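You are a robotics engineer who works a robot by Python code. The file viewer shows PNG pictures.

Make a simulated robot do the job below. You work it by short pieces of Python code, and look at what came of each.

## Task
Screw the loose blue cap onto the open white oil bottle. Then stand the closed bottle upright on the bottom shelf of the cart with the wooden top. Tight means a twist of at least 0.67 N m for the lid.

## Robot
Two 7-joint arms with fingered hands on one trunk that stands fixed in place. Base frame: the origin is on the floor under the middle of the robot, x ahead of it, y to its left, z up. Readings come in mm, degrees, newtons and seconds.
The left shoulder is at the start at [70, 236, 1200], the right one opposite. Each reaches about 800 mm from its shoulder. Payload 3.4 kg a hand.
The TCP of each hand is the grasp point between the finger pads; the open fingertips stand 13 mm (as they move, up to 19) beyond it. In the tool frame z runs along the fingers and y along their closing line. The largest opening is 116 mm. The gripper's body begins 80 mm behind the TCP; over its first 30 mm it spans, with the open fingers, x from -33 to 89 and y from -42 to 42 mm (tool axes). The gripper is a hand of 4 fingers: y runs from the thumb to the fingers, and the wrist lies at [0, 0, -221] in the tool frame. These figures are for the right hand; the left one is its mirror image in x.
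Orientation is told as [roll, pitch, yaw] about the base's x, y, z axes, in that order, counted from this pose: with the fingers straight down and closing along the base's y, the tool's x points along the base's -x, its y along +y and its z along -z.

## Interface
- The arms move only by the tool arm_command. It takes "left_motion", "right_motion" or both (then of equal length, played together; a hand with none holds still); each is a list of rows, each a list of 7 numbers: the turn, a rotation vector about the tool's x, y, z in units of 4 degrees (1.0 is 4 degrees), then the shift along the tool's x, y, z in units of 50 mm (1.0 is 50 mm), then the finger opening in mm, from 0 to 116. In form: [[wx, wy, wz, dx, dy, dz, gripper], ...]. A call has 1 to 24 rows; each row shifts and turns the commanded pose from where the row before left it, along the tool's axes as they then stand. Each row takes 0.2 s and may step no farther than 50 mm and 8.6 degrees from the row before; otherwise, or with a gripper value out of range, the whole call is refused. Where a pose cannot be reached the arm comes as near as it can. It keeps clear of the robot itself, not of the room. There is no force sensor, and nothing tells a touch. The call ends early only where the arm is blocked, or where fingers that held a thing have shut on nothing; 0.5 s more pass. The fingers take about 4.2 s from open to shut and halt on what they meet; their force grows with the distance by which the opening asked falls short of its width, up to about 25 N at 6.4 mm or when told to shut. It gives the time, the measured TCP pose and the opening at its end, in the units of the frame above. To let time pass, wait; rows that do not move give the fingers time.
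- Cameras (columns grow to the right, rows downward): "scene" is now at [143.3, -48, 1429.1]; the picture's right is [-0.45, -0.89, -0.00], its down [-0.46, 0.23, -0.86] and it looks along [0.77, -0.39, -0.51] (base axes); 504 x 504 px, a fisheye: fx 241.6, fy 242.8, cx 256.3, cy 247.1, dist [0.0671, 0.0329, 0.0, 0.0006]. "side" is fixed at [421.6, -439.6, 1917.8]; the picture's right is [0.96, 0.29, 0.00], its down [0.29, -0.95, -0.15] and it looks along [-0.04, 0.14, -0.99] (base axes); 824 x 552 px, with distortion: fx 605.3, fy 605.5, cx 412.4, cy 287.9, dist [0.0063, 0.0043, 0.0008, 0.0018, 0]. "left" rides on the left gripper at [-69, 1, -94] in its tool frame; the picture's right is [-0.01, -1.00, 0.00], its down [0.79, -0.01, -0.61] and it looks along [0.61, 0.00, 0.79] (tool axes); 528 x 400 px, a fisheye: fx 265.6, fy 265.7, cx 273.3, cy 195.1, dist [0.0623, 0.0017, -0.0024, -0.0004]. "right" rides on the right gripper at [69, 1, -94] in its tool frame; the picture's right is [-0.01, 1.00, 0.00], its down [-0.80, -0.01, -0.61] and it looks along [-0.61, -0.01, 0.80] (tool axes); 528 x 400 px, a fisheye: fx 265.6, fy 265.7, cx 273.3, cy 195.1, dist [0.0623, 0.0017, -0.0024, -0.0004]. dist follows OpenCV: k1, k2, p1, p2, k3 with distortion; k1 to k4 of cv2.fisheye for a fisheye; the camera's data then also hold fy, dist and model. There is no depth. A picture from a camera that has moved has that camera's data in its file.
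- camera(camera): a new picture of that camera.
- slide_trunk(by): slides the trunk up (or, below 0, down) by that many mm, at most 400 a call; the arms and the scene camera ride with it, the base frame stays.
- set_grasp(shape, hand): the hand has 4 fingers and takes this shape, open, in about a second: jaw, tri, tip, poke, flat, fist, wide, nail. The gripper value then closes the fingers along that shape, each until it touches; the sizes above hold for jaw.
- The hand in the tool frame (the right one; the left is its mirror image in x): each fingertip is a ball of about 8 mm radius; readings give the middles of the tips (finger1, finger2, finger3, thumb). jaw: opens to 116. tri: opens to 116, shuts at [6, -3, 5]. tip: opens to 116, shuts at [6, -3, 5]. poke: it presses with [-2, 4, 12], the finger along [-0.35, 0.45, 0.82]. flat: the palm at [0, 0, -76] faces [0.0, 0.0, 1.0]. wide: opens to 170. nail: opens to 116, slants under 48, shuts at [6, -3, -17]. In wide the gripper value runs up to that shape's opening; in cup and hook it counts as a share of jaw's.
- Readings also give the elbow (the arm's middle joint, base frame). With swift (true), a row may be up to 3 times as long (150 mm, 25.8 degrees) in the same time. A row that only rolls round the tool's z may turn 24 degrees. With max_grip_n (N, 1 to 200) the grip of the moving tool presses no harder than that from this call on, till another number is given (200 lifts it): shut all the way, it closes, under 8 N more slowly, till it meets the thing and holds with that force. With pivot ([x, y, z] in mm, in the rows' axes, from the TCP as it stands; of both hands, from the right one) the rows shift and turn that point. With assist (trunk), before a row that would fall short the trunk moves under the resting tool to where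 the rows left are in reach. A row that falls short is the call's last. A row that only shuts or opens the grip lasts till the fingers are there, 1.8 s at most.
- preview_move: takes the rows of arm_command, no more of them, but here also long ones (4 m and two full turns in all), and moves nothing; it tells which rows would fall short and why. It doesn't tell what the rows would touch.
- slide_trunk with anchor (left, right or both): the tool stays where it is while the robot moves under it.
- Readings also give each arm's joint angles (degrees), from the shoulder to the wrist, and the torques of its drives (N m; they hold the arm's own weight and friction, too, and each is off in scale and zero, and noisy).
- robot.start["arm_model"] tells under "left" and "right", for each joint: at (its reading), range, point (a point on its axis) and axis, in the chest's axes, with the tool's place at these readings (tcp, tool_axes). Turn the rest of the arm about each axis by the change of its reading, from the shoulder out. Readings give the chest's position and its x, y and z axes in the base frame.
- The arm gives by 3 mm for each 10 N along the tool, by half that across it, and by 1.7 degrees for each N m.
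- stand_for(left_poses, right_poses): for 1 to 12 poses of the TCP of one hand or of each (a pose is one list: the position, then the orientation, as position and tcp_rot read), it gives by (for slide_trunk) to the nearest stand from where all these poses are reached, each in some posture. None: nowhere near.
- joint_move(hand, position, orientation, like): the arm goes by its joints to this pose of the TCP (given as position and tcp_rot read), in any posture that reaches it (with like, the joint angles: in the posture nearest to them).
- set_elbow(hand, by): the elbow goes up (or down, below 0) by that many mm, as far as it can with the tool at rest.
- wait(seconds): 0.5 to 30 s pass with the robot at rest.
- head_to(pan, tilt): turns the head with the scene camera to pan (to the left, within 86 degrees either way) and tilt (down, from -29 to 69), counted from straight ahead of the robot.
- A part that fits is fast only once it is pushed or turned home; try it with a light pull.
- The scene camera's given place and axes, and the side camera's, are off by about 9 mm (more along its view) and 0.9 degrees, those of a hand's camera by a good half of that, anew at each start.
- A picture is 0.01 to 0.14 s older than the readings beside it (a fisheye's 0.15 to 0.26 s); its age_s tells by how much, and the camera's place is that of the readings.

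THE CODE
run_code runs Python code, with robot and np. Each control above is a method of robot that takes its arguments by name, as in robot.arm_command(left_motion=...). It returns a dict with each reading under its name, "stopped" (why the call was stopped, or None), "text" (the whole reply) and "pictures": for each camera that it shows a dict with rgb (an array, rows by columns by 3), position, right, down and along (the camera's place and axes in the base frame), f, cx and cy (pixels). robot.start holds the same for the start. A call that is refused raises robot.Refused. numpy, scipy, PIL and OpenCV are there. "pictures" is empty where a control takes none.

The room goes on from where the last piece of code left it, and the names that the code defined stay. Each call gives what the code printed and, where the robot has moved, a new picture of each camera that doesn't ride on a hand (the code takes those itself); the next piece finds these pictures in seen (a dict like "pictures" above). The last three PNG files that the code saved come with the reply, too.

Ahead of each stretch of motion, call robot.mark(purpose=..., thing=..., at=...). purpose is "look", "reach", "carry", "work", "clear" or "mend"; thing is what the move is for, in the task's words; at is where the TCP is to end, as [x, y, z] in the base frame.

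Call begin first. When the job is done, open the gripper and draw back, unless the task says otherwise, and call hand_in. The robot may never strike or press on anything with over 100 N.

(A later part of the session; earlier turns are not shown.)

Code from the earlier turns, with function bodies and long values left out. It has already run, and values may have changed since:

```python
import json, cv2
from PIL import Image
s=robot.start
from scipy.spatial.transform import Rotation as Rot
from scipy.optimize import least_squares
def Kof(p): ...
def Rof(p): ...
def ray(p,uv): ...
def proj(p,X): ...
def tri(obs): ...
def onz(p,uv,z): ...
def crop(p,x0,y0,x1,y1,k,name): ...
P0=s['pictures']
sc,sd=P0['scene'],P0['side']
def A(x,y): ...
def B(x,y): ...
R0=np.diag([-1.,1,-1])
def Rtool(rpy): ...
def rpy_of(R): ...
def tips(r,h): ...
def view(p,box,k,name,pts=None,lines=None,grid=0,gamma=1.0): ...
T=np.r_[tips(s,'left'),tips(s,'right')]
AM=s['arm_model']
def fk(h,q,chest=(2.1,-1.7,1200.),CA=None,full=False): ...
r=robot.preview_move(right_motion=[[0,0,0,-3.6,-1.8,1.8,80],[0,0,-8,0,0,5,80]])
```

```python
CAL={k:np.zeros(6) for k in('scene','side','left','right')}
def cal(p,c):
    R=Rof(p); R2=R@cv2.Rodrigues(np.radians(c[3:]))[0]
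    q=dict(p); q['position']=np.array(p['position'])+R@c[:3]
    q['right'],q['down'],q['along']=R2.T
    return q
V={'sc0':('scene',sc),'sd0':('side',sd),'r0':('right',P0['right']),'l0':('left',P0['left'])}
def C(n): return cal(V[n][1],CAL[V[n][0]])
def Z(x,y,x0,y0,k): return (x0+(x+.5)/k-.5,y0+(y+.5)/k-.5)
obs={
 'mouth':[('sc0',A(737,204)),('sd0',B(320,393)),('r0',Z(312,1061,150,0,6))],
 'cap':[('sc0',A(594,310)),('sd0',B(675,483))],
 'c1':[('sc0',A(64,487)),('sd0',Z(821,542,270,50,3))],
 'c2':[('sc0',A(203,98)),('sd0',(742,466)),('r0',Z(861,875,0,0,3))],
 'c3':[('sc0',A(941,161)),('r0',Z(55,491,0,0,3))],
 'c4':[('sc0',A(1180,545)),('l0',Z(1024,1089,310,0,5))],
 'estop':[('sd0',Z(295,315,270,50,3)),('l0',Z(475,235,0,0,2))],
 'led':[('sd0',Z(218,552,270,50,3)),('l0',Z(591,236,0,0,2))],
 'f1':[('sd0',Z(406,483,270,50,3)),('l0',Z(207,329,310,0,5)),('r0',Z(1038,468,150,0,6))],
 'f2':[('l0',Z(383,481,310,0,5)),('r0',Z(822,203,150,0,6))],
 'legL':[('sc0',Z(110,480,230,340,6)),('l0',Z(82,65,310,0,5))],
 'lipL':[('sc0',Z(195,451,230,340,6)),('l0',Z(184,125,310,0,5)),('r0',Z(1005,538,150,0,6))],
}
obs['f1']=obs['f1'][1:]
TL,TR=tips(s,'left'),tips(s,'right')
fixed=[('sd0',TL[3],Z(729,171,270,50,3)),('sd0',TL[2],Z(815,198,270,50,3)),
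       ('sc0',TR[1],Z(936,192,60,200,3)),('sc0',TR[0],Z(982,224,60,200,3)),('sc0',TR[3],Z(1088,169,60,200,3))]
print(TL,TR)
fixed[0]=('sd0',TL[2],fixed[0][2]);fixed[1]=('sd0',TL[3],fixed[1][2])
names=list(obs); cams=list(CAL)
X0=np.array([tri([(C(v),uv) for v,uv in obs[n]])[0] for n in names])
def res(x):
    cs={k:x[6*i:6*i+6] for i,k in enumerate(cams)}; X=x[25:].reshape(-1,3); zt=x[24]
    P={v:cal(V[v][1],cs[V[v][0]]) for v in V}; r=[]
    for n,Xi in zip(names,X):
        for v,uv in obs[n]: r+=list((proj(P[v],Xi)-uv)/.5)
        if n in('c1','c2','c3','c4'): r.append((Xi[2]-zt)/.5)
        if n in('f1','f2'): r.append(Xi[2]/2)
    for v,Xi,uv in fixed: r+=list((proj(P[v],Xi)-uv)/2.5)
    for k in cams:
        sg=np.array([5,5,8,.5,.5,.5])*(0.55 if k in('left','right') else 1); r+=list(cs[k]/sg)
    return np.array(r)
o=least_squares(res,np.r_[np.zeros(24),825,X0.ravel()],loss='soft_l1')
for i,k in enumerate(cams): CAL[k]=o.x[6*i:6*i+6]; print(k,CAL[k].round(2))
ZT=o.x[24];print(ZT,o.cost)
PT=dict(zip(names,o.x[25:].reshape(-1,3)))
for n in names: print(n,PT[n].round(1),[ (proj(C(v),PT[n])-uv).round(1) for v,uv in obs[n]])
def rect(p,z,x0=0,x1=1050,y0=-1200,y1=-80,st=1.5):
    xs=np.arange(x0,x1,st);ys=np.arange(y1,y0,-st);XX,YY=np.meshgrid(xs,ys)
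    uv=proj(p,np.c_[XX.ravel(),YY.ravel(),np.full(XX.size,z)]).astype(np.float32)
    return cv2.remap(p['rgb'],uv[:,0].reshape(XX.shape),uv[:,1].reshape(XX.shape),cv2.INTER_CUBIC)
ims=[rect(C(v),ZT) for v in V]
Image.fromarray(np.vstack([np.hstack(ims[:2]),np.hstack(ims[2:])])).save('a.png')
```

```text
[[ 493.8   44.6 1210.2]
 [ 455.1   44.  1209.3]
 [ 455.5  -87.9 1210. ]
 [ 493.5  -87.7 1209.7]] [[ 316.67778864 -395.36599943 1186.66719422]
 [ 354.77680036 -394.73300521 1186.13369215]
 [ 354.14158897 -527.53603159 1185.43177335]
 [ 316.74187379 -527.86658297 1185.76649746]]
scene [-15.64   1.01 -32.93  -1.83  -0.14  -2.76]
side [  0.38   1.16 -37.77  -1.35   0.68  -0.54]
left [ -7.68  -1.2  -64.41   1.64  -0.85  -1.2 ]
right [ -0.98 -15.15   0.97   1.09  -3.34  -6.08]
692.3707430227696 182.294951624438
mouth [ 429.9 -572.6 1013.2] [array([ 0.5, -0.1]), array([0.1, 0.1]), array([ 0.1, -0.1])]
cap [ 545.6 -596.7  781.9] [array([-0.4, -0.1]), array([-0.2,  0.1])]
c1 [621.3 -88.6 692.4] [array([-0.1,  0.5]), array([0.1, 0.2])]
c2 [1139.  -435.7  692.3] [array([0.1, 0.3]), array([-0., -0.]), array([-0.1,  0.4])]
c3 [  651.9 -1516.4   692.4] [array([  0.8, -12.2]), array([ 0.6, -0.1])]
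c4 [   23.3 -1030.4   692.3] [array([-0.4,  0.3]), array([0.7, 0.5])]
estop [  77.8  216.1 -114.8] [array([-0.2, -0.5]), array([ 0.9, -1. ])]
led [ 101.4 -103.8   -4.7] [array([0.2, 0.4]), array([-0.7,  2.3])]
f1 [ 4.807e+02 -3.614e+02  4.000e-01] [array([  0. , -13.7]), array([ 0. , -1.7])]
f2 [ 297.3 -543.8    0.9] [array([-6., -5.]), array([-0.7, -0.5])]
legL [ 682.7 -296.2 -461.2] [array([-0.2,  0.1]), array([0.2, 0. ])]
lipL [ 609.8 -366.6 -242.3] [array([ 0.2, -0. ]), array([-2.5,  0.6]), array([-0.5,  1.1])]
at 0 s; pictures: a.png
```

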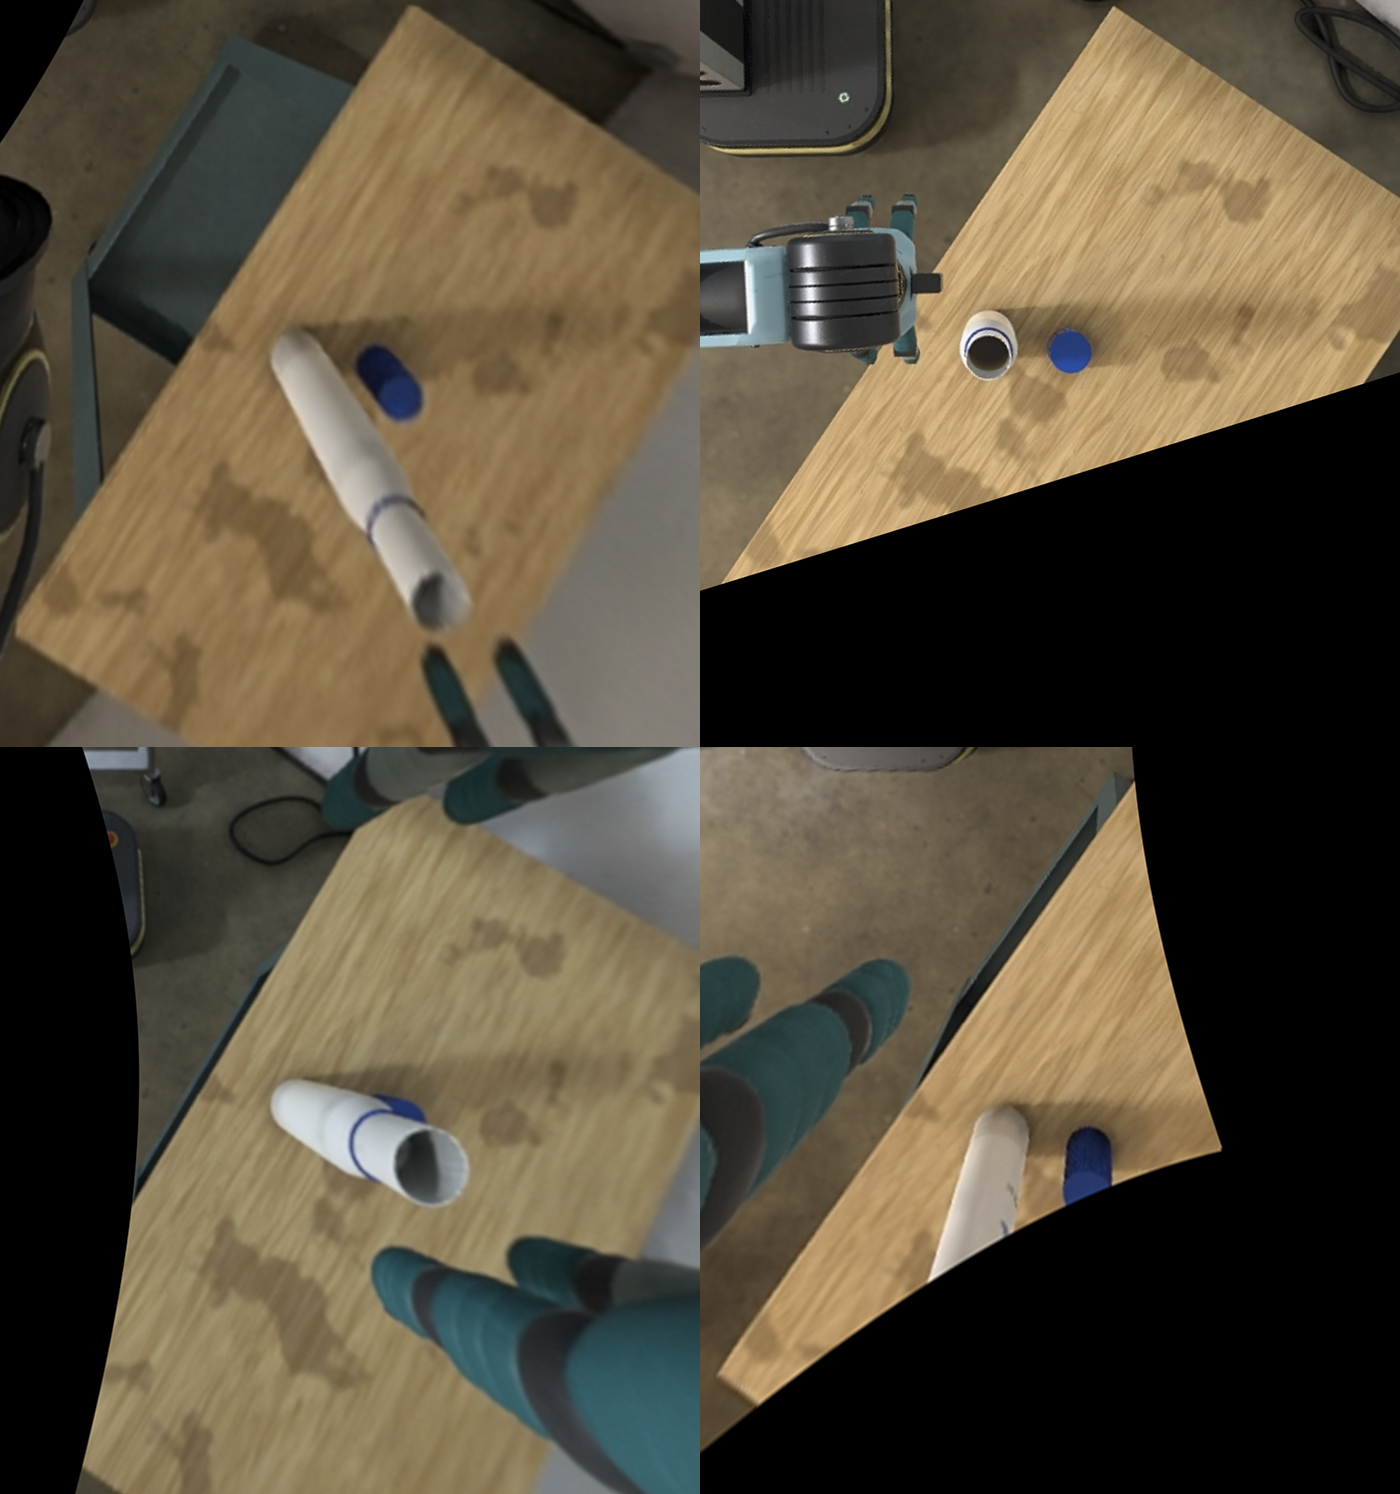

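```python
for k in CAL: CAL[k]=np.zeros(6)
for n in names:
    X,e=tri([(C(v),uv) for v,uv in obs[n]])
    print(n,X,e,[(v,onz(C(v),uv,815 if n[0]=='c' else 0).round(0)) for v,uv in obs[n]])
ims=[rect(C(v),805) for v in V]
Image.fromarray(np.vstack([np.hstack(ims[:2]),np.hstack(ims[2:])])).save('a.png')
p=P0['right']
for uv in [(18,163),(400,30),(273,195)]: print(uv,proj(p,p['position']+500*ray(p,uv)))
```

```text
mouth [ 414.9 -537.1 1051.7] [5.5 6.1 3.1] [('sc0', array([ 1179., -1876.,     0.])), ('sd0', array([ 394., -661.,    0.])), ('r0', array([1102., -888.,    0.]))]
cap [ 515.5 -551.5  859.3] [7.3 7.3] [('sc0', array([ 551., -586.,  815.])), ('sd0', array([ 513., -561.,  815.]))]
c1 [ 576.2 -106.6  828.9] [5.2 5.2] [('sc0', array([ 590., -104.,  815.])), ('sd0', array([ 575., -107.,  815.]))]
c2 [1023.2 -416.3  815.3] [9.4 4.5 7.4] [('sc0', array([1038., -416.,  815.])), ('sd0', array([1019., -415.,  815.])), ('r0', array([1016., -423.,  815.]))]
c3 [  523.7 -1188.1   787.5] [1.9 1.9] [('sc0', array([  506., -1139.,   815.])), ('r0', array([  511., -1148.,   815.]))]
c4 [  67.8 -854.   798.4] [0.7 0.7] [('sc0', array([  70., -832.,  815.])), ('l0', array([  83., -828.,  815.]))]
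estop [111.1 142.4 189.2] [13.2 13.2] [('sd0', array([ 66., 217.,   0.])), ('l0', array([ 51., 159.,   0.]))]
led [ 120.2 -114.   219.3] [13.9 13.9] [('sd0', array([ 68., -63.,   0.])), ('l0', array([  50., -141.,    0.]))]
f1 [ 426.3 -290.   436.8] [26.3 26.3] [('l0', array([ 337., -399.,    0.])), ('r0', array([ 540., -226.,    0.]))]
f2 [ 311.7 -419.9  425.2] [1.5 1.5] [('l0', array([ 198., -610.,    0.])), ('r0', array([ 336., -401.,    0.]))]
legL [ 571.2 -221.8  171. ] [4.9 4.9] [('sc0', array([ 628., -240.,    0.])), ('l0', array([ 576., -258.,    0.]))]
lipL [ 534.7 -286.4  246.8] [10.1  7.1  3.5] [('sc0', array([ 618., -324.,    0.])), ('l0', array([ 529., -356.,    0.])), ('r0', array([ 599., -249.,    0.]))]
(18, 163) [ 18. 163.]
(400, 30) [400.  30.]
(273, 195) [273. 195.]
at 0 s; pictures: a.png
```

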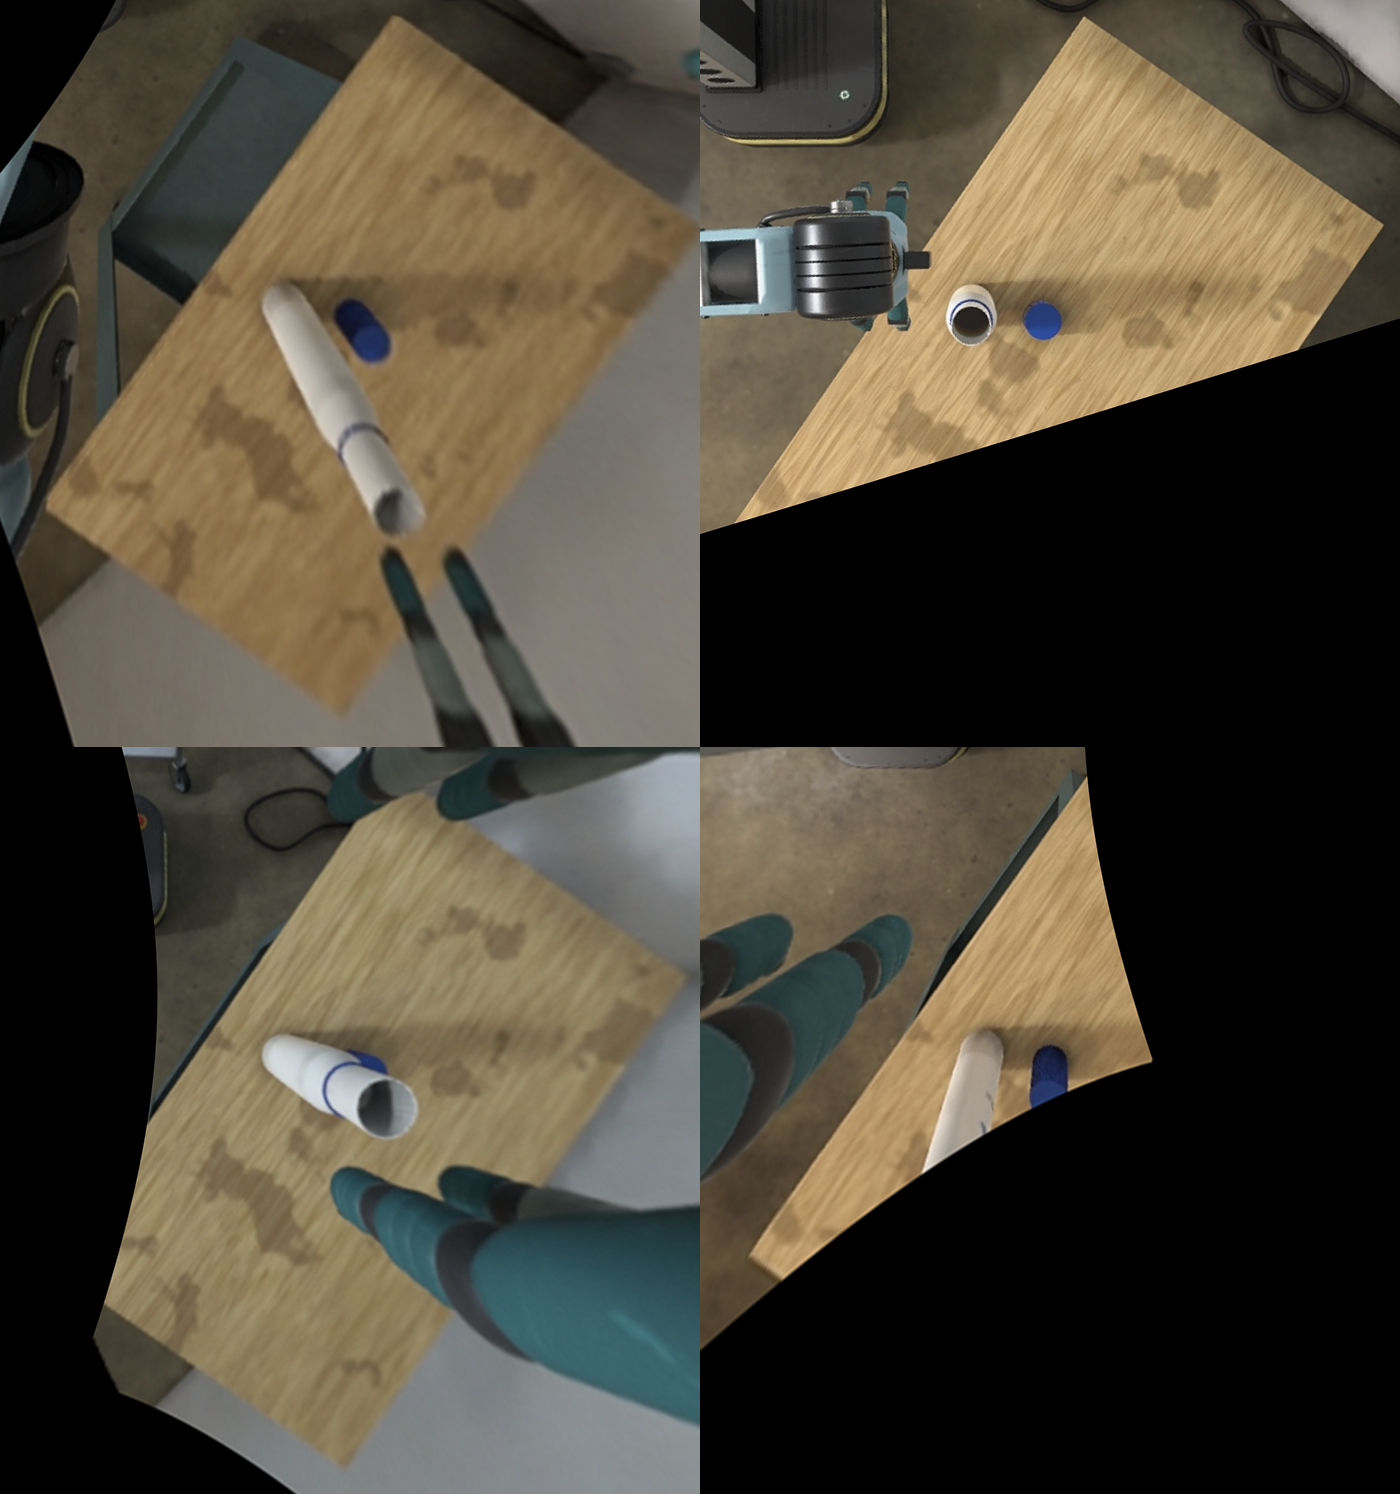

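```python
obs['f1']=[('l0',Z(207,329,310,0,5)),('r0',Z(822,203,150,0,6))]; del obs['f2']
GX0,GX1,GY0,GY1,GS=0,1050,-1200,-80,1.5
def hp(im,s1=1.2,s2=8):
    g=np.log(im.astype(np.float32).mean(2)+5); return cv2.GaussianBlur(g,(0,0),s1)-cv2.GaussianBlur(g,(0,0),s2)
def woodmask(im):
    f=cv2.GaussianBlur(im,(0,0),1).astype(float); return ((f[...,0]>f[...,2]*1.25)&(f[...,0]>85)&(f[...,0]>f[...,1])).astype(np.uint8)
def g2w(i,j): return np.array([GX0+j*GS,GY1-i*GS])
def w2g(X): return (int((X[0]-GX0)/GS),int((GY1-X[1])/GS))
def match(a,b,z,hw=18,sr=10,step=24,thr=.72):
    pa,pb=C(a),C(b); ia,ib=rect(pa,z),rect(pb,z)
    tm=np.zeros(ia.shape[:2],np.uint8); cv2.fillPoly(tm,[np.array([w2g(PT[c]) for c in('c1','c2','c3','c4')])],1)
    ker=np.ones((2*hw+11,)*2,np.uint8)
    m=cv2.erode(woodmask(ia)&woodmask(ib)&tm,ker); ga,gb=hp(ia),hp(ib); out=[]
    for i in range(hw+sr,ga.shape[0]-hw-sr,step):
        for j in range(hw+sr,ga.shape[1]-hw-sr,step):
            if not m[i,j]: continue
            c=cv2.matchTemplate(gb[i-hw-sr:i+hw+sr+1,j-hw-sr:j+hw+sr+1],ga[i-hw:i+hw+1,j-hw:j+hw+1],cv2.TM_CCOEFF_NORMED)
            u,v=np.unravel_index(c.argmax(),c.shape)
            if c[u,v]<thr or min(u,v)<1 or max(u,v)>2*sr-1: continue
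            g=np.array([c[u+1,v]-c[u-1,v],c[u,v+1]-c[u,v-1]])/2; x=(c[u+1,v+1]+c[u-1,v-1]-c[u+1,v-1]-c[u-1,v+1])/4
            H=np.array([[c[u+1,v]+c[u-1,v]-2*c[u,v],x],[x,c[u,v+1]+c[u,v-1]-2*c[u,v]]])
            if np.linalg.eigvalsh(-H)[0]<.02: continue
            d=-np.linalg.solve(H,g)
            if abs(d).max()>1: continue
            out.append((proj(pa,np.r_[g2w(i,j),z]),proj(pb,np.r_[g2w(i+u-sr+d[0],j+v-sr+d[1]),z])))
    return np.array(out).reshape(-1,2,2)
MT={}
def rob(r,c=2.): return np.sign(r)*np.sqrt(2*c*c*(np.sqrt(1+(r/c)**2)-1))
EXTRA=None; EX=np.zeros(0)
def BA(verbose=True):
    global ZT,PT,EX,o
    names=list(obs)
    X0=np.array([tri([(C(v),uv) for v,uv in obs[n]])[0] for n in names]); ne=len(EX)
    def res(x):
        cs={k:x[6*i:6*i+6] for i,k in enumerate(cams)}; X=x[25+ne:].reshape(-1,3); zt=x[24]
        P={v:cal(V[v][1],cs[V[v][0]]) for v in V}; r=[]
        for n,Xi in zip(names,X):
            for v,uv in obs[n]: r+=list(rob((proj(P[v],Xi)-uv)/.6))
            if n in('c1','c2','c3','c4'): r.append((Xi[2]-zt)/.5)
            if n in('f1',): r.append(Xi[2]/2)
        for v,Xi,uv in fixed: r+=list((proj(P[v],Xi)-uv)/2.5)
        for (a,b),m in MT.items():
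            if len(m)>1: r+=list(rob((proj(P[b],onz(P[a],m[:,0],zt))-m[:,1]).ravel()/.5))
        if EXTRA: r+=list(EXTRA(P,x[25:25+ne],zt))
        for k in cams:
            sg=np.array([5,5,8,.5,.5,.5])*(0.55 if k in('left','right') else 1); r+=list(cs[k]/sg)
        return np.array(r)
    o=least_squares(res,np.r_[np.concatenate([CAL[k] for k in cams]),ZT,EX,X0.ravel()])
    sdv=np.sqrt(np.diag(np.linalg.pinv(o.jac.T@o.jac)))
    for i,k in enumerate(cams): CAL[k]=o.x[6*i:6*i+6]; print(k,CAL[k].round(2),'+-',sdv[6*i:6*i+6].round(2))
    ZT=o.x[24];EX=o.x[25:25+ne];print('ZT',ZT,sdv[24],'cost',o.cost,len(o.fun),EX.round(2),sdv[25:25+ne].round(2))
    PT=dict(zip(names,o.x[25+ne:].reshape(-1,3)))
    if verbose:
        for n in names: print(n,PT[n].round(1),[ (proj(C(v),PT[n])-uv).round(1).tolist() for v,uv in obs[n]])
ZT=805;BA(False)
for a,b in[('sd0','r0'),('sd0','sc0'),('sd0','l0'),('r0','sc0'),('l0','r0')]:
    MT[a,b]=match(a,b,ZT);print(a,b,len(MT[a,b]))
BA()
```

```text
scene [ 0.97  2.72  3.22 -0.02  0.11 -0.43] +- [3.18 2.67 3.35 0.22 0.22 0.2 ]
side [ 4.66 -0.15  1.69 -0.43  0.54  0.16] +- [3.58 3.51 4.52 0.22 0.24 0.25]
left [-1.41  0.77 -2.98 -0.14 -0.04 -0.1 ] +- [2.56 2.53 3.51 0.19 0.19 0.2 ]
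right [ 0.03 -0.65 -5.67 -0.08  0.08  0.12] +- [2.18 1.96 3.17 0.17 0.19 0.2 ]
ZT 802.478698233221 4.751107814257903 cost 8.001448057706714 89 [] []
sd0 r0 46
sd0 sc0 27
sd0 l0 7
r0 sc0 48
l0 r0 4
scene [-2.43  1.84  1.79 -0.32  0.35 -0.87] +- [2.23 2.14 2.42 0.14 0.18 0.12]
side [ 4.27  0.8   1.74 -0.46  0.52  0.24] +- [3.05 2.92 3.72 0.18 0.19 0.17]
left [-2.76  0.21 -3.08 -0.36  0.3  -0.23] +- [1.99 2.28 2.08 0.16 0.15 0.16]
right [ 0.59 -1.08 -8.38 -0.05 -0.16  0.15] +- [1.96 1.71 1.99 0.12 0.14 0.15]
ZT 797.8677490467467 2.953332005652694 cost 30.36751968820978 353 [] []
mouth [ 421.9 -544.1 1042.9] [[-0.1, -0.2], [0.0, -0.0], [-0.0, -0.1]]
cap [ 525.6 -562.7  845. ] [[0.0, 0.0], [0.0, -0.0]]
c1 [ 594.3 -108.6  797.8] [[-0.5, -0.6], [-0.4, 0.1]]
c2 [1046.2 -423.   797.9] [[-0.2, -0.2], [-0.0, 0.1], [0.1, -0.3]]
c3 [  515.6 -1183.9   797.9] [[-0.1, 0.1], [-0.1, 0.0]]
c4 [  63.1 -869.9  797.8] [[-0.1, -0.1], [-0.0, 0.2]]
estop [138.3 122.9 250.5] [[-0.1, -0.2], [0.2, -0.2]]
led [ 139.2 -120.1  253.4] [[0.0, 0.0], [-0.0, 0.0]]
f1 [ 3.320e+02 -4.011e+02  1.000e-01] [[-0.1, 0.0], [-0.1, 0.0]]
legL [ 568.8 -234.   128.7] [[-0.0, 0.0], [0.0, -0.0]]
lipL [ 528.9 -290.6  248.9] [[0.1, -1.7], [-0.5, -0.0], [-0.0, -0.8]]
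at 0 s; pictures: none, as the robot has not moved
```

```python
def ortho(p,O,ex,ey,xr,yr,st,name=None,grid=20):
    xs=np.arange(*xr,st);ys=np.arange(yr[1],yr[0],-st);XX,YY=np.meshgrid(xs,ys)
    X=np.array(O)+XX.reshape(-1,1)*np.array(ex)+YY.reshape(-1,1)*np.array(ey)
    uv=proj(p,X).astype(np.float32)
    im=cv2.remap(p['rgb'],uv[:,0].reshape(XX.shape),uv[:,1].reshape(XX.shape),cv2.INTER_CUBIC)
    ov=im.copy()
    for x in range(int(np.ceil(xr[0]/grid))*grid,int(xr[1]),grid):
        u=int(round((x-xr[0])/st));cv2.line(ov,(u,0),(u,9999),(255,255,0) if x else (255,0,0),1)
    for y in range(int(np.ceil(yr[0]/grid))*grid,int(yr[1]),grid):
        v=int(round((yr[1]-y)/st));cv2.line(ov,(0,v),(9999,v),(255,255,0) if y else (255,0,0),1)
    im=cv2.addWeighted(im,.75,ov,.25,0)
    for x in range(int(np.ceil(xr[0]/grid))*grid,int(xr[1]),grid): cv2.putText(im,str(x),(int((x-xr[0])/st)-10,12),0,.35,(255,255,0),1)
    for y in range(int(np.ceil(yr[0]/grid))*grid,int(yr[1]),grid): cv2.putText(im,str(y),(0,int((yr[1]-y)/st)+4),0,.35,(255,255,0),1)
    if name: Image.fromarray(im).save(name)
    return im
P,R,J,AX=fk('left',s['left_joint angles'],full=True); d=np.array(s['left_position'])-P
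fw=-AX[4]; up=np.array([0,0,1.])-fw*fw[2]; up/=np.linalg.norm(up)
ortho(C('sc0'),J[5]+d,fw,up,(-220,120),(-260,80),.4,'a.png')
P,R,J,AX=fk('right',s['right_joint angles'],full=True); d=np.array(s['right_position'])-P
ortho(C('sd0'),J[5]+d,AX[4],AX[5],(-360,100),(-100,100),.4,'b.png')
ortho(C('sc0'),s['right_position'],[-1,0,0],[0,0,1],(-120,160),(-40,300),.4,'c.png')
```

```text
at 0 s; pictures: a.png, b.png, c.png
```

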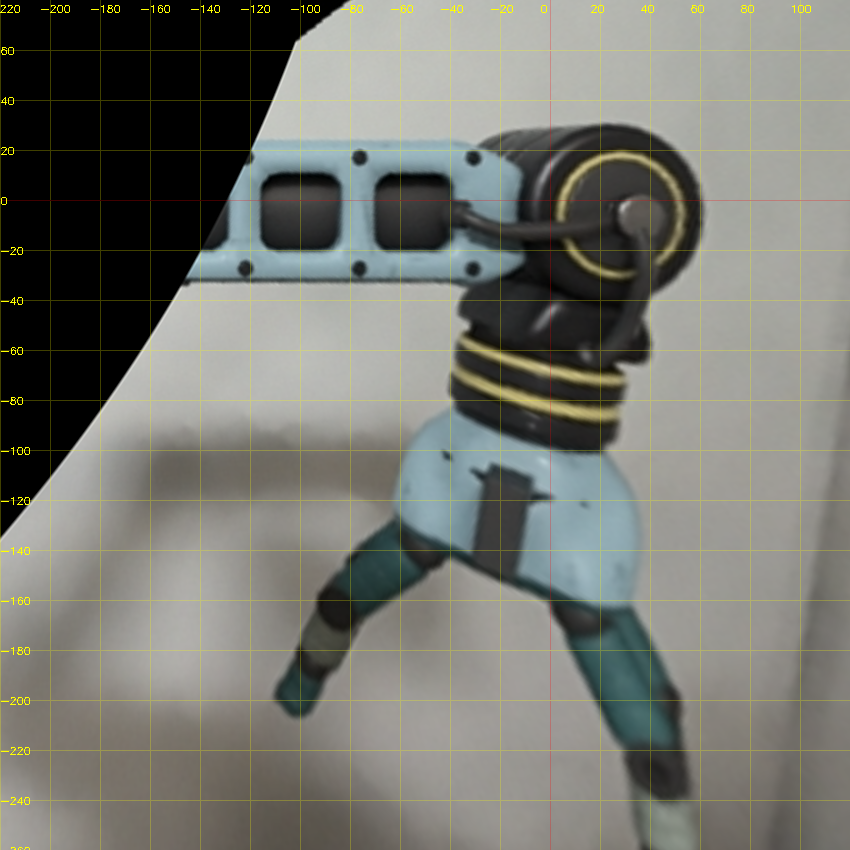

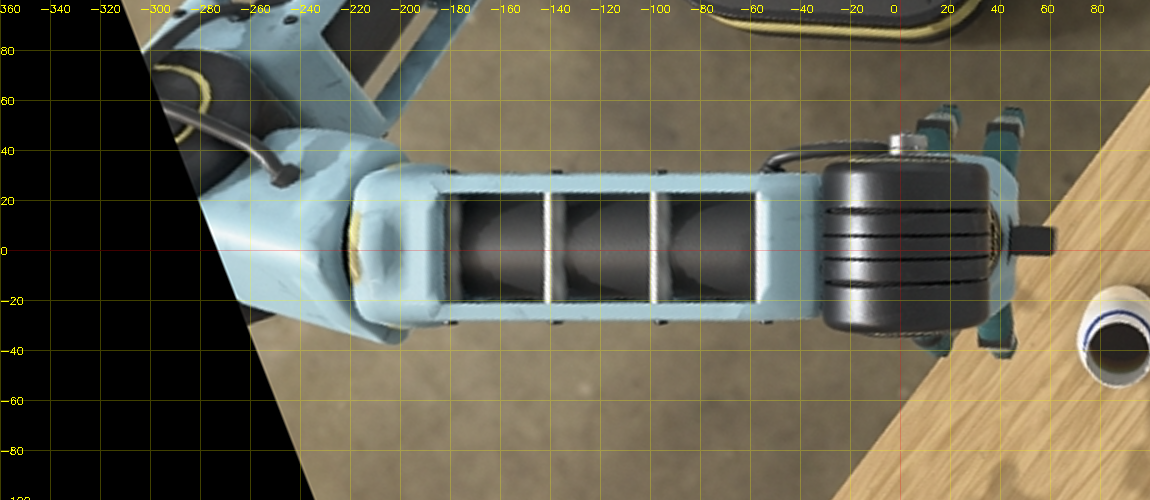

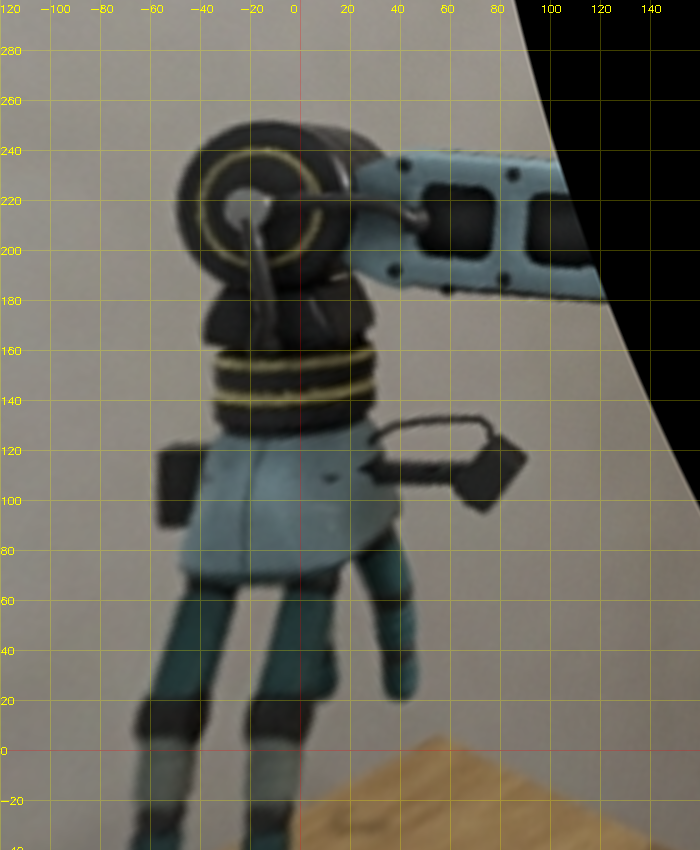

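```python
def jac(h,q,cz):
    P,R,J,AX=fk(h,q,(2.1,-1.7,cz),full=True)
    return P,R,J,AX,np.vstack([np.cross(AX,P-J).T/1000,AX.T])
OFF=np.array([3.,-2,-1.7])
def ik_step(h,q,Pt,Rt,cz,n=30,null=0.):
    q=np.array(q,float);lo,hi=np.array(AM[h]['range']).T
    for _ in range(n):
        P,R,J,AX,Jm=jac(h,q,cz)
        e=np.r_[(Pt-OFF-P)/1000,Rot.from_matrix(Rt@R.T).as_rotvec()]
        if np.linalg.norm(e)<2e-4: break
        free=np.ones(7)
        for _ in range(3):
            Jf=Jm*free; dq=np.degrees(Jf.T@np.linalg.solve(Jf@Jf.T+1e-4*np.eye(6),e))
            bad=((q<=lo+1)&(dq<0))|((q>=hi-1)&(dq>0))
            if not bad.any(): break
            free[bad]=0
        q=np.clip(q+dq*min(1,8/ (abs(dq).max()+1e-9)),lo+1,hi-1)
    return q,np.linalg.norm(e[:3])*1000+np.degrees(np.linalg.norm(e[3:]))
def swivel(J):
    S,E,W=J[1],J[3],J[5];a=(W-S)/np.linalg.norm(W-S);dn=np.array([0,0,-1.])+a*a[2];dn/=np.linalg.norm(dn)
    return np.degrees(np.arctan2((E-S)@np.cross(dn,a),(E-S)@dn))
def sols(h,Pt,Rt,cz,N=40,seed=0):
    rg=np.random.default_rng(seed);lo,hi=np.array(AM[h]['range']).T;out=[]
    for _ in range(N):
        q,e=ik_step(h,rg.uniform(lo,hi),np.array(Pt,float),Rt,cz,n=80)
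        if e<1: out.append((swivel(jac(h,q,cz)[2]),q))
    return sorted(out,key=lambda a:a[0])
def cyl_d(X,c,r,ztop):
    dr=np.maximum(np.hypot(X[:,0]-c[0],X[:,1]-c[1])-r,0);dz=np.maximum(X[:,2]-ztop,0);return np.hypot(dr,dz).min()
for e4 in (2,10,20,30):
    q=list(s['right_joint angles']);q[3]=e4;J=fk('right',q,full=True)[2];print(e4,np.linalg.norm(J[5]-J[1]))
print('swivel now',swivel(jac('right',s['right_joint angles'],1200)[2]),swivel(jac('left',s['left_joint angles'],1200)[2]))
G=np.array([525.6,-562.7,836]);M=PT['mouth']
for cz in(1180,1130,1080):
    print(cz)
    for sw,q in sols('right',G,Rtool([0,0,35]),cz,30):
        P,R,J,AX,_=jac('right',q,cz)
        X=J[5]+OFF-AX[4]*np.linspace(0,220,45)[:,None]
        print(round(sw),q.round(0),J[3].round(0),round(cyl_d(X,M,24,1043),1))
```

```text
2 577.9701883404402
10 579.8619186334919
20 578.264694628188
30 572.2783815674767
swivel now 114.7802703522779 -124.64188917516952
1180
-146 [  92.   26.  146.   32. -143.  -65. -170.] [ 309. -371. 1165.] 59.2
-146 [ 92.  26. 146.  32.  37.  65.  10.] [ 309. -371. 1165.] 59.2
-128 [ 88.  22. 131.  32.  55.  69.   7.] [ 314. -360. 1155.] 59.0
-115 [ 85.  20. 119.  32.  69.  72.   5.] [ 316. -354. 1145.] 58.1
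-112 [ 84.  20. 116.  32.  72.  73.   4.] [ 316. -353. 1142.] 57.7
-54 [ 67.  19.  67.  32. 127.  87.   7.] [ 304. -351. 1093.] 45.0
-39 [  63.   22.   54.   32.  -38.  -90. -170.] [ 296. -358. 1083.] 39.4
17 [  54.   36.    3.   32. -163.   92.   24.] [ 266. -396. 1074.] 17.3
27 [  54.   38.   -6.   32. -153.   91.   26.] [ 262. -403. 1077.] 15.4
40 [  55.   42.  -19.   32. -141.   90.   29.] [ 257. -412. 1084.] 15.9
51 [  57.   45.  -31.   32.   49.  -88. -149.] [ 255. -419. 1091.] 18.5
61 [  60.   47.  -43.   32. -121.   85.   33.] [ 253. -424. 1098.] 21.8
143 [  92.   46. -145.   32.  -41.   66.   29.] [ 273. -421. 1164.] 48.8
1130
-152 [ 103.   25.  146.   40. -149.  -66. -170.] [ 310. -366. 1159.] 58.6
-149 [102.  24. 144.  40.  33.  67.   9.] [ 311. -364. 1158.] 58.9
-128 [ 96.  19. 127.  40.  55.  71.   4.] [ 321. -347. 1141.] 59.2
-118 [ 93.  17. 117.  40.  66.  74.   2.] [ 324. -340. 1129.] 58.7
-113 [ 91.  16. 114.  40.  70.  76.   1.] [ 325. -338. 1124.] 58.3
-58 [ 71.  16.  67.  40. 123.  93.   3.] [ 315. -337. 1059.] 47.0
-33 [  63.   21.   46.   40.  -33.  -99. -171.] [ 300. -353. 1037.] 37.5
17 [  55.   37.    4.   40. -163.  101.   25.] [ 265. -401. 1029.] 12.1
31 [  55.   42.   -9.   40. -149.   99.   29.] [ 256. -414. 1035.] 5.0
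45 [  57.   47.  -24.   40. -135.   96.   33.] [ 249. -427. 1047.] 2.2
52 [  59.   49.  -31.   40.   51.  -95. -146.] [ 246. -432. 1053.] 4.9
54 [  60.   49.  -34.   40. -127.   94.   35.] [ 246. -433. 1055.] 6.0
136 [ 102.   50. -146.   40.  -47.   69.   33.] [ 260. -433. 1148.] 43.6
1080
-156 [ 111.   25.  146.   43. -155.  -69. -169.] [ 304. -365. 1143.] 55.3
-128 [102.  17. 123.  43.  54.  75.   3.] [ 321. -340. 1119.] 57.1
-118 [ 99.  15. 115.  43.  64.  78.   1.] [ 325. -333. 1108.] 57.0
-113 [ 97.  15. 111.  43.  69.  80.   0.] [ 327. -331. 1102.] 56.8
-61 [ 77.  15.  68.  43. 118.  98.   1.] [ 323. -332. 1032.] 48.8
-29 [  66.   22.   41.   43.  -31. -106. -171.] [ 304. -356. 1001.] 37.6
24 [  59.   41.   -4.   43. -155.  107.   28.] [ 263. -413.  998.] 7.1
34 [  60.   45.  -15.   43. -145.  105.   31.] [ 256. -424. 1005.] 1.2
48 [  63.   50.  -30.   43. -130.  101.   35.] [ 247. -436. 1018.] 0.0
51 [  64.   51.  -33.   43.   52. -101. -145.] [ 246. -438. 1020.] 0.0
131 [ 111.   51. -146.   43.  -51.   75.   35.] [ 250. -439. 1122.] 36.4
150 [-65. 136.  13.  43. -32.  70.  30.] [ 263. -422. 1139.] 43.5
151 [-65. 136.  13.  43. -31.  70.  30.] [ 263. -422. 1139.] 43.6
151 [-65. 136.  13.  43. -31.  70.  30.] [ 263. -422. 1139.] 43.6
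151 [ -65.  136.   13.   43.  149.  -70. -150.] [ 263. -422. 1139.] 43.5
151 [-65. 136.  13.  43. -31.  70.  30.] [ 263. -422. 1139.] 43.6
at 0 s; pictures: none, as the robot has not moved
```

```python
eu=PT['c4']-PT['c1']+PT['c3']-PT['c2'];eu[2]=0;eu/=np.linalg.norm(eu); en=np.array([-eu[1],eu[0],0]);print(eu,en,np.degrees(np.arctan2(en[1],en[0])))
print('edge',PT['c1']@en,PT['c4']@en,PT['c2']@en,'u',PT['c1']@eu,PT['c4']@eu,'mouth',PT['mouth']@en,PT['mouth']@eu)
ims=[]
for v in('sc0','l0','r0'):
    p=dict(C(v));p['rgb']=(255*(p['rgb']/255.)**.6).astype(np.uint8)
    ims.append(ortho(p,en*600,eu,[0,0,1],(-250,650),(0,400),1.,grid=50))
Image.fromarray(np.vstack(ims)).save('a.png')
ims=[]
for v in('sc0','l0','r0'):
    p=C(v);d=PT['mouth']-p['position'];d[2]=0;d/=np.linalg.norm(d)
    ims.append(ortho(p,np.r_[PT['mouth'][:2],0],[d[1],-d[0],0],[0,0,1],(-70,70),(720,1110),.4,grid=20))
Image.fromarray(np.hstack(ims)).save('b.png')
print('rack caster',onz(C('sd0'),(438,118),10),'rack frame',onz(C('sd0'),(435,95),130),onz(C('sd0'),(310,58),130))
print('wall',onz(C('sd0'),(570,85),0),onz(C('sd0'),(800,410),0))
```

```text
[-0.57210206 -0.82018244  0.        ] [ 0.82018244 -0.57210206  0.        ] -34.89693959618109
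edge 549.5136614150148 549.4098547740201 1100.078386592432 u -250.95058692468174 677.3774655682663 mouth 657.3409374194432 204.93171620611926
rack caster [281.24933451 391.51441512  10.        ] rack frame [260.02619274 408.83290376 130.        ] [-151.0367891   412.27479749  130.        ]
wall [6.71427209e+02 6.36016983e+02 2.27373675e-13] [1624.82223949 -193.99094044    0.        ]
at 0 s; pictures: a.png, b.png
```

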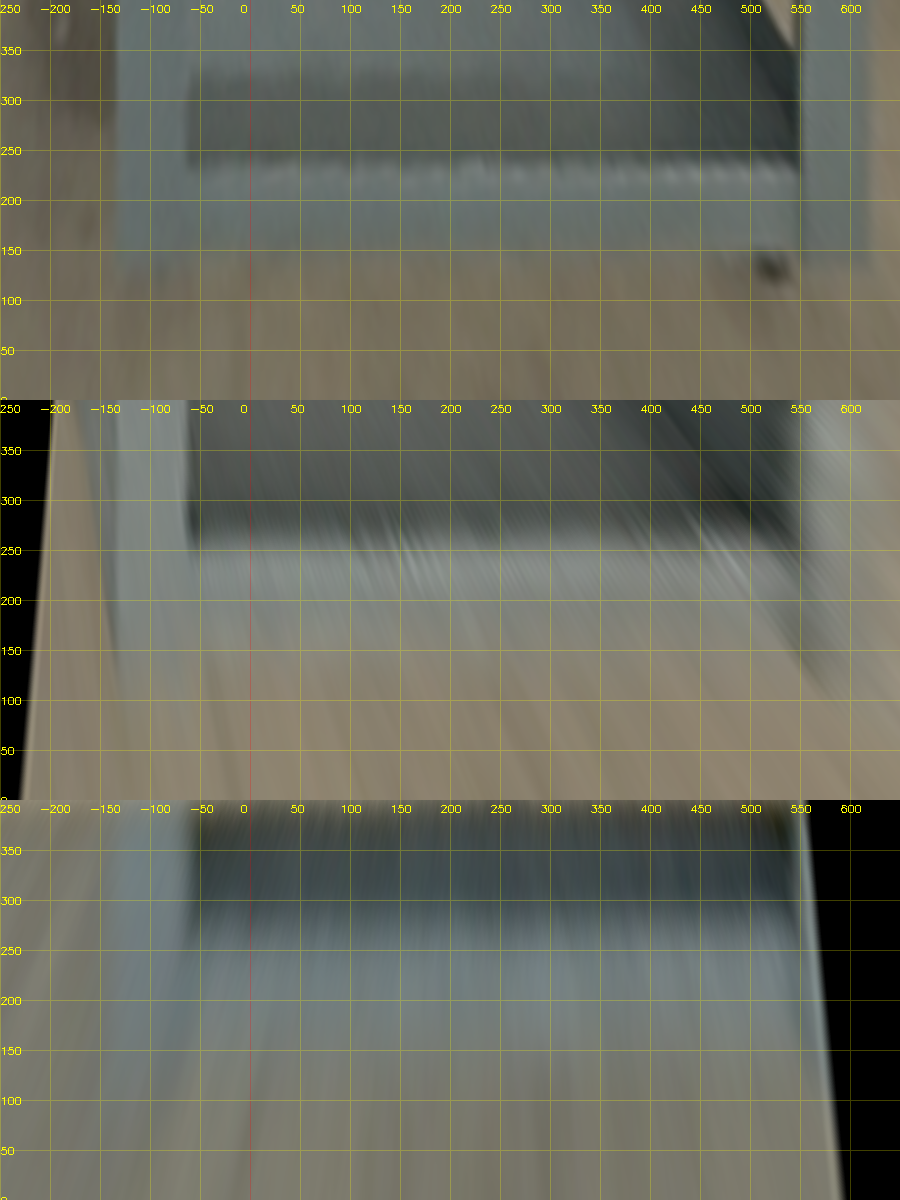

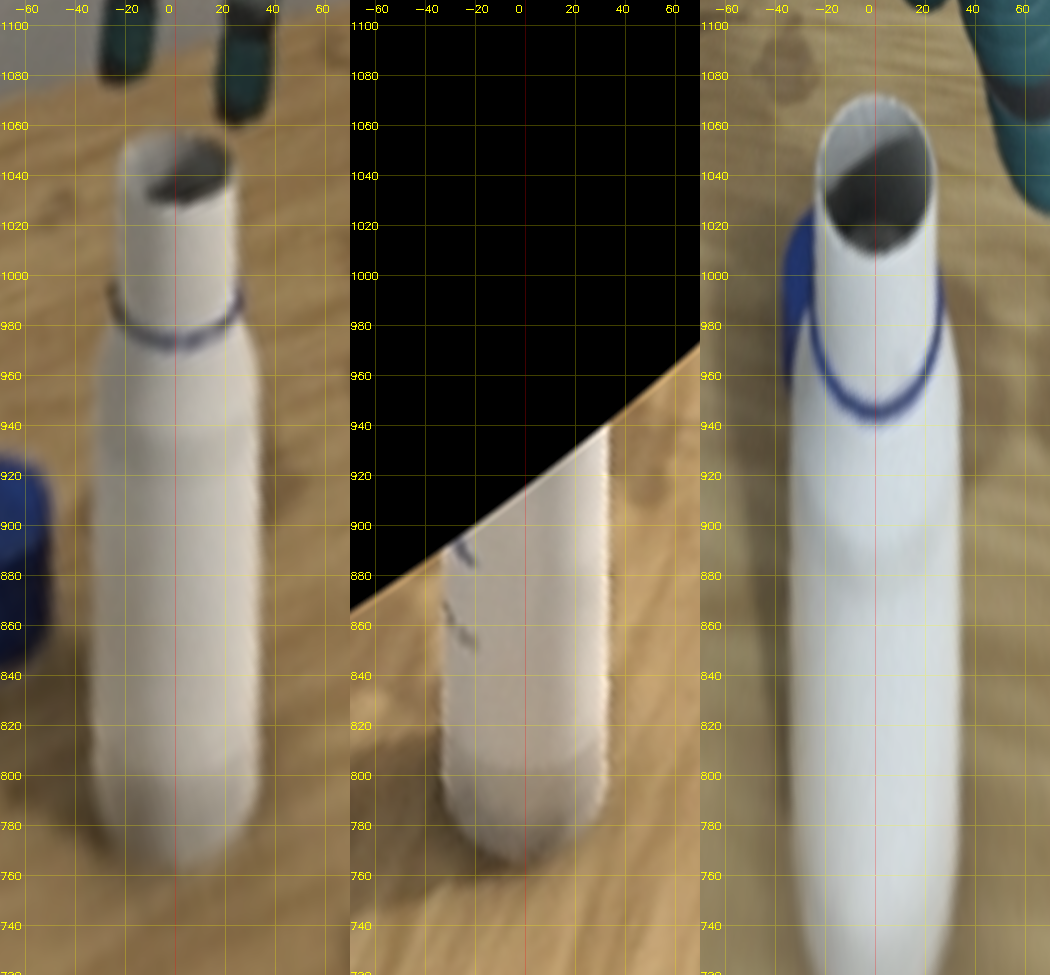

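```python
from scipy.spatial.transform import Slerp
from scipy.interpolate import PchipInterpolator, CubicSpline
S=dict(s)
def pose(h,r=None):
    r=r or S; return np.array(r[h+'_position'],float),Rtool(r[h+'_tcp_rot'])
def rows_of(P,R,path):
    rows=[]
    for P2,R2,g in path:
        w=np.degrees(Rot.from_matrix(R.T@R2).as_rotvec())/4; d=R.T@(P2-P)/50
        rows.append([float(a) for a in(*w,*d,g)]);P,R=P2,R2
    return rows
def ease(n,a=.25):
    t=(np.arange(n)+.5)/n; v=np.minimum(1,np.minimum(t,1-t)/a); return np.cumsum(v)/v.sum()
def line(P,R,P2,R2,g0,g1,n,via=None,a=.25):
    rv=Rot.from_matrix(R2@R.T).as_rotvec(); out=[];P2=np.array(P2,float)
    for t in ease(n,a):
        X=P+(P2-P)*t if via is None else (1-t)**2*P+2*t*(1-t)*np.array(via)+t*t*P2
        out.append((X,Rot.from_rotvec(rv*t).as_matrix()@R,g0+(g1-g0)*t))
    return out
def chk(rows):
    a=np.array(rows);print(len(a),'rows; max turn',np.linalg.norm(a[:,:3],axis=1).max()*4,'max step',np.linalg.norm(a[:,3:6],axis=1).max()*50)
LOG=[]
def upd(r,hs=('right',)):
    S.update({k:v for k,v in r.items() if k!='pictures'});LOG.append(dict(S))
    print('t',r.get('t'),'stopped',r['stopped'],'chest',S['chest position'])
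    for h in hs:
        for k in('position','tcp_rot','grip_width','fingertips','joint angles','joint torques','elbow'): print(' ',h,k,S[h+'_'+k])
        print('  swivel',round(swivel(jac(h,S[h+'_joint angles'],S['chest position'][2])[2])))
    return r
def snap(cam,name):
    r=robot.camera(camera=cam);V[name]=(cam,r['pictures'][cam]);POSE[name]=dict(S);return C(name)
POSE={}
def Rside(head,tilt):
    h,t=np.radians([head,tilt]);z=np.array([np.cos(h)*np.cos(t),np.sin(h)*np.cos(t),-np.sin(t)]);x=np.array([np.cos(h)*np.sin(t),np.sin(h)*np.sin(t),np.cos(t)])
    return np.array([x,np.cross(z,x),z]).T
P,R=pose('right')
p1=line(P,R,[525.6,-562.7,1095],Rtool([0,0,140]),116,64,22,via=[490,-543,1185],a=.2)
rows=rows_of(P,R,p1);chk(rows)
print(robot.preview_move(right_motion=rows)['text'])
for dz in(100,130,160): print(dz,robot.preview_move(right_motion=rows+[[0,0,0,0,0,dz/50,64]])['text'])
q=s['right_joint angles']
for X,RR,g in p1: q,e=ik_step('right',q,X,RR,1200)
print(q.round(),swivel(jac('right',q,1200)[2]))
for cz in(1060,1030):
  print(cz)
  for sw,q in sols('right',[525.6,-562.7,838],Rtool([0,0,140]),cz,120):
    if q[1]>90 and q[5]>0:
        P_,R_,J,AX,_=jac('right',q,cz)
        print(round(sw),q.round(0),J[3].round(0),round(cyl_d(J[5]+OFF-AX[4]*np.linspace(0,220,45)[:,None],M,24,1043),1))
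print('side')
for sw,q in sols('right',[422,-544,923],Rside(-35,18),1200,30): print(round(sw),q.round(0),jac('right',q,1200)[2][3].round())
```

```text
22 rows; max turn 7.926805029084732 max step 17.916003831270665
every row is in reach
right fingertips at the last pose, as now bent (base frame): [[495.0, -625.0, 1090.0], [466.0, -600.0, 1090.0], [551.0, -499.0, 1090.0], [580.0, -524.0, 1090.0]]
100 every row is in reach
right fingertips at the last pose, as now bent (base frame): [[495.0, -624.0, 990.0], [466.0, -600.0, 990.0], [551.0, -499.0, 990.0], [580.0, -524.0, 990.0]]
130 every row is in reach
right fingertips at the last pose, as now bent (base frame): [[495.0, -624.0, 960.0], [466.0, -600.0, 960.0], [551.0, -499.0, 960.0], [580.0, -524.0, 960.0]]
160 every row is in reach
right fingertips at the last pose, as now bent (base frame): [[495.0, -624.0, 930.0], [466.0, -600.0, 930.0], [551.0, -499.0, 930.0], [580.0, -524.0, 930.0]]
[-58. 134.  33.  33. -52.  92. -73.] 126.67362540043985
1060
134 [-65. 130.  29.  43. -48.  76. -71.] [ 250. -436. 1116.] 36.8
134 [-65. 130.  29.  43. -48.  76. -71.] [ 250. -436. 1116.] 36.8
135 [-65. 130.  28.  43. -47.  76. -71.] [ 250. -435. 1117.] 37.0
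139 [-64. 132.  23.  43. -43.  75. -72.] [ 253. -431. 1121.] 38.7
143 [-63. 133.  19.  43. -39.  74. -73.] [ 255. -428. 1124.] 40.1
145 [-63. 134.  17.  43. -37.  73. -73.] [ 257. -427. 1126.] 40.7
149 [-62. 136.  13.  43. -32.  73. -75.] [ 260. -422. 1129.] 42.3
158 [-61. 139.   4.  43. -24.  71. -77.] [ 266. -414. 1134.] 45.0
163 [-61. 141.  -1.  44. -18.  70. -79.] [ 270. -408. 1137.] 46.6
170 [-62. 144.  -7.  43. -10.  70. -82.] [ 276. -400. 1139.] 48.6
175 [-62. 146. -12.  43.  -5.  70. -84.] [ 280. -394. 1140.] 49.8
1030
122 [-65. 127.  40.  43. -58.  82. -68.] [ 243. -442. 1087.] 27.7
123 [-65. 127.  40.  43. -58.  82. -68.] [ 243. -442. 1087.] 27.7
132 [-62. 130.  29.  43. -49.  80. -70.] [ 247. -435. 1097.] 31.6
137 [-60. 132.  23.  43. -44.  78. -72.] [ 250. -431. 1102.] 33.8
139 [-60. 133.  21.  43. -42.  78. -72.] [ 251. -429. 1104.] 34.6
146 [-59. 135.  14.  43. -35.  76. -74.] [ 255. -423. 1110.] 37.0
146 [-59. 136.  14.  43. -35.  76. -74.] [ 255. -422. 1110.] 37.2
148 [-59. 136.  12.  43. -33.  76. -75.] [ 256. -421. 1111.] 37.7
163 [-58. 142.  -3.  43. -17.  74. -80.] [ 267. -405. 1120.] 42.7
165 [-58. 143.  -4.  43. -16.  74. -80.] [ 268. -403. 1120.] 43.2
166 [-58. 143.  -5.  43. -14.  73. -81.] [ 269. -402. 1121.] 43.6
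173 [-59. 146. -11.  43.  -7.  73. -83.] [ 275. -394. 1122.] 45.4
side
-97 [ 80. -20. 125. 122.  20. -72. -22.] [ 328. -165. 1137.]
-3 [  -8.  -13.   47.  122. -160.   38. -112.] [  51. -196.  929.]
1 [ -11.  -10.   45.  122. -162.   37. -107.] [  39. -208.  928.]
1 [ -11.  -10.   45.  122. -162.   37. -107.] [  38. -208.  928.]
1 [ -11.  -10.   45.  122. -163.   37. -106.] [  37. -210.  928.]
2 [ -12.   -9.   44.  122. -163.   37. -105.] [  35. -211.  928.]
42 [-33.  20.  30. 122.  -9. -34. 133.] [ -47. -342.  975.]
55 [-40.  31.  27. 122. 163.  37. -28.] [ -56. -387. 1008.]
65 [-44.  38.  26. 122. 159.  40. -16.] [ -56. -416. 1034.]
69 [-46.  42.  25. 122. -23. -41. 169.] [ -54. -427. 1046.]
71 [-47.  44.  25. 122. -24. -42. 171.] [ -52. -433. 1052.]
85 [-56.  55.  26. 122. 153.  47.   6.] [ -37. -467. 1097.]
88 [ -58.   57.   26.  122.  -27.  -48. -171.] [ -32. -473. 1105.]
103 [ 107.  111. -146.  122.  -28.  -54. -156.] [-1.000e+00 -4.980e+02  1.154e+03]
103 [ 107.  111. -146.  122.  152.   53.   24.] [-1.000e+00 -4.980e+02  1.154e+03]
143 [157.  71. 144. 122. 157.  68.  58.] [ 121. -499. 1260.]
144 [155.  70. 146. 122. 158.  69.  59.] [ 126. -498. 1262.]
144 [154.  69. 146. 122. 158.  69.  59.] [ 126. -498. 1263.]
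144 [ -26.  111.  -34.  122.  -22.  -69. -121.] [ 128. -497. 1264.]
at 0 s; pictures: scene, side
```

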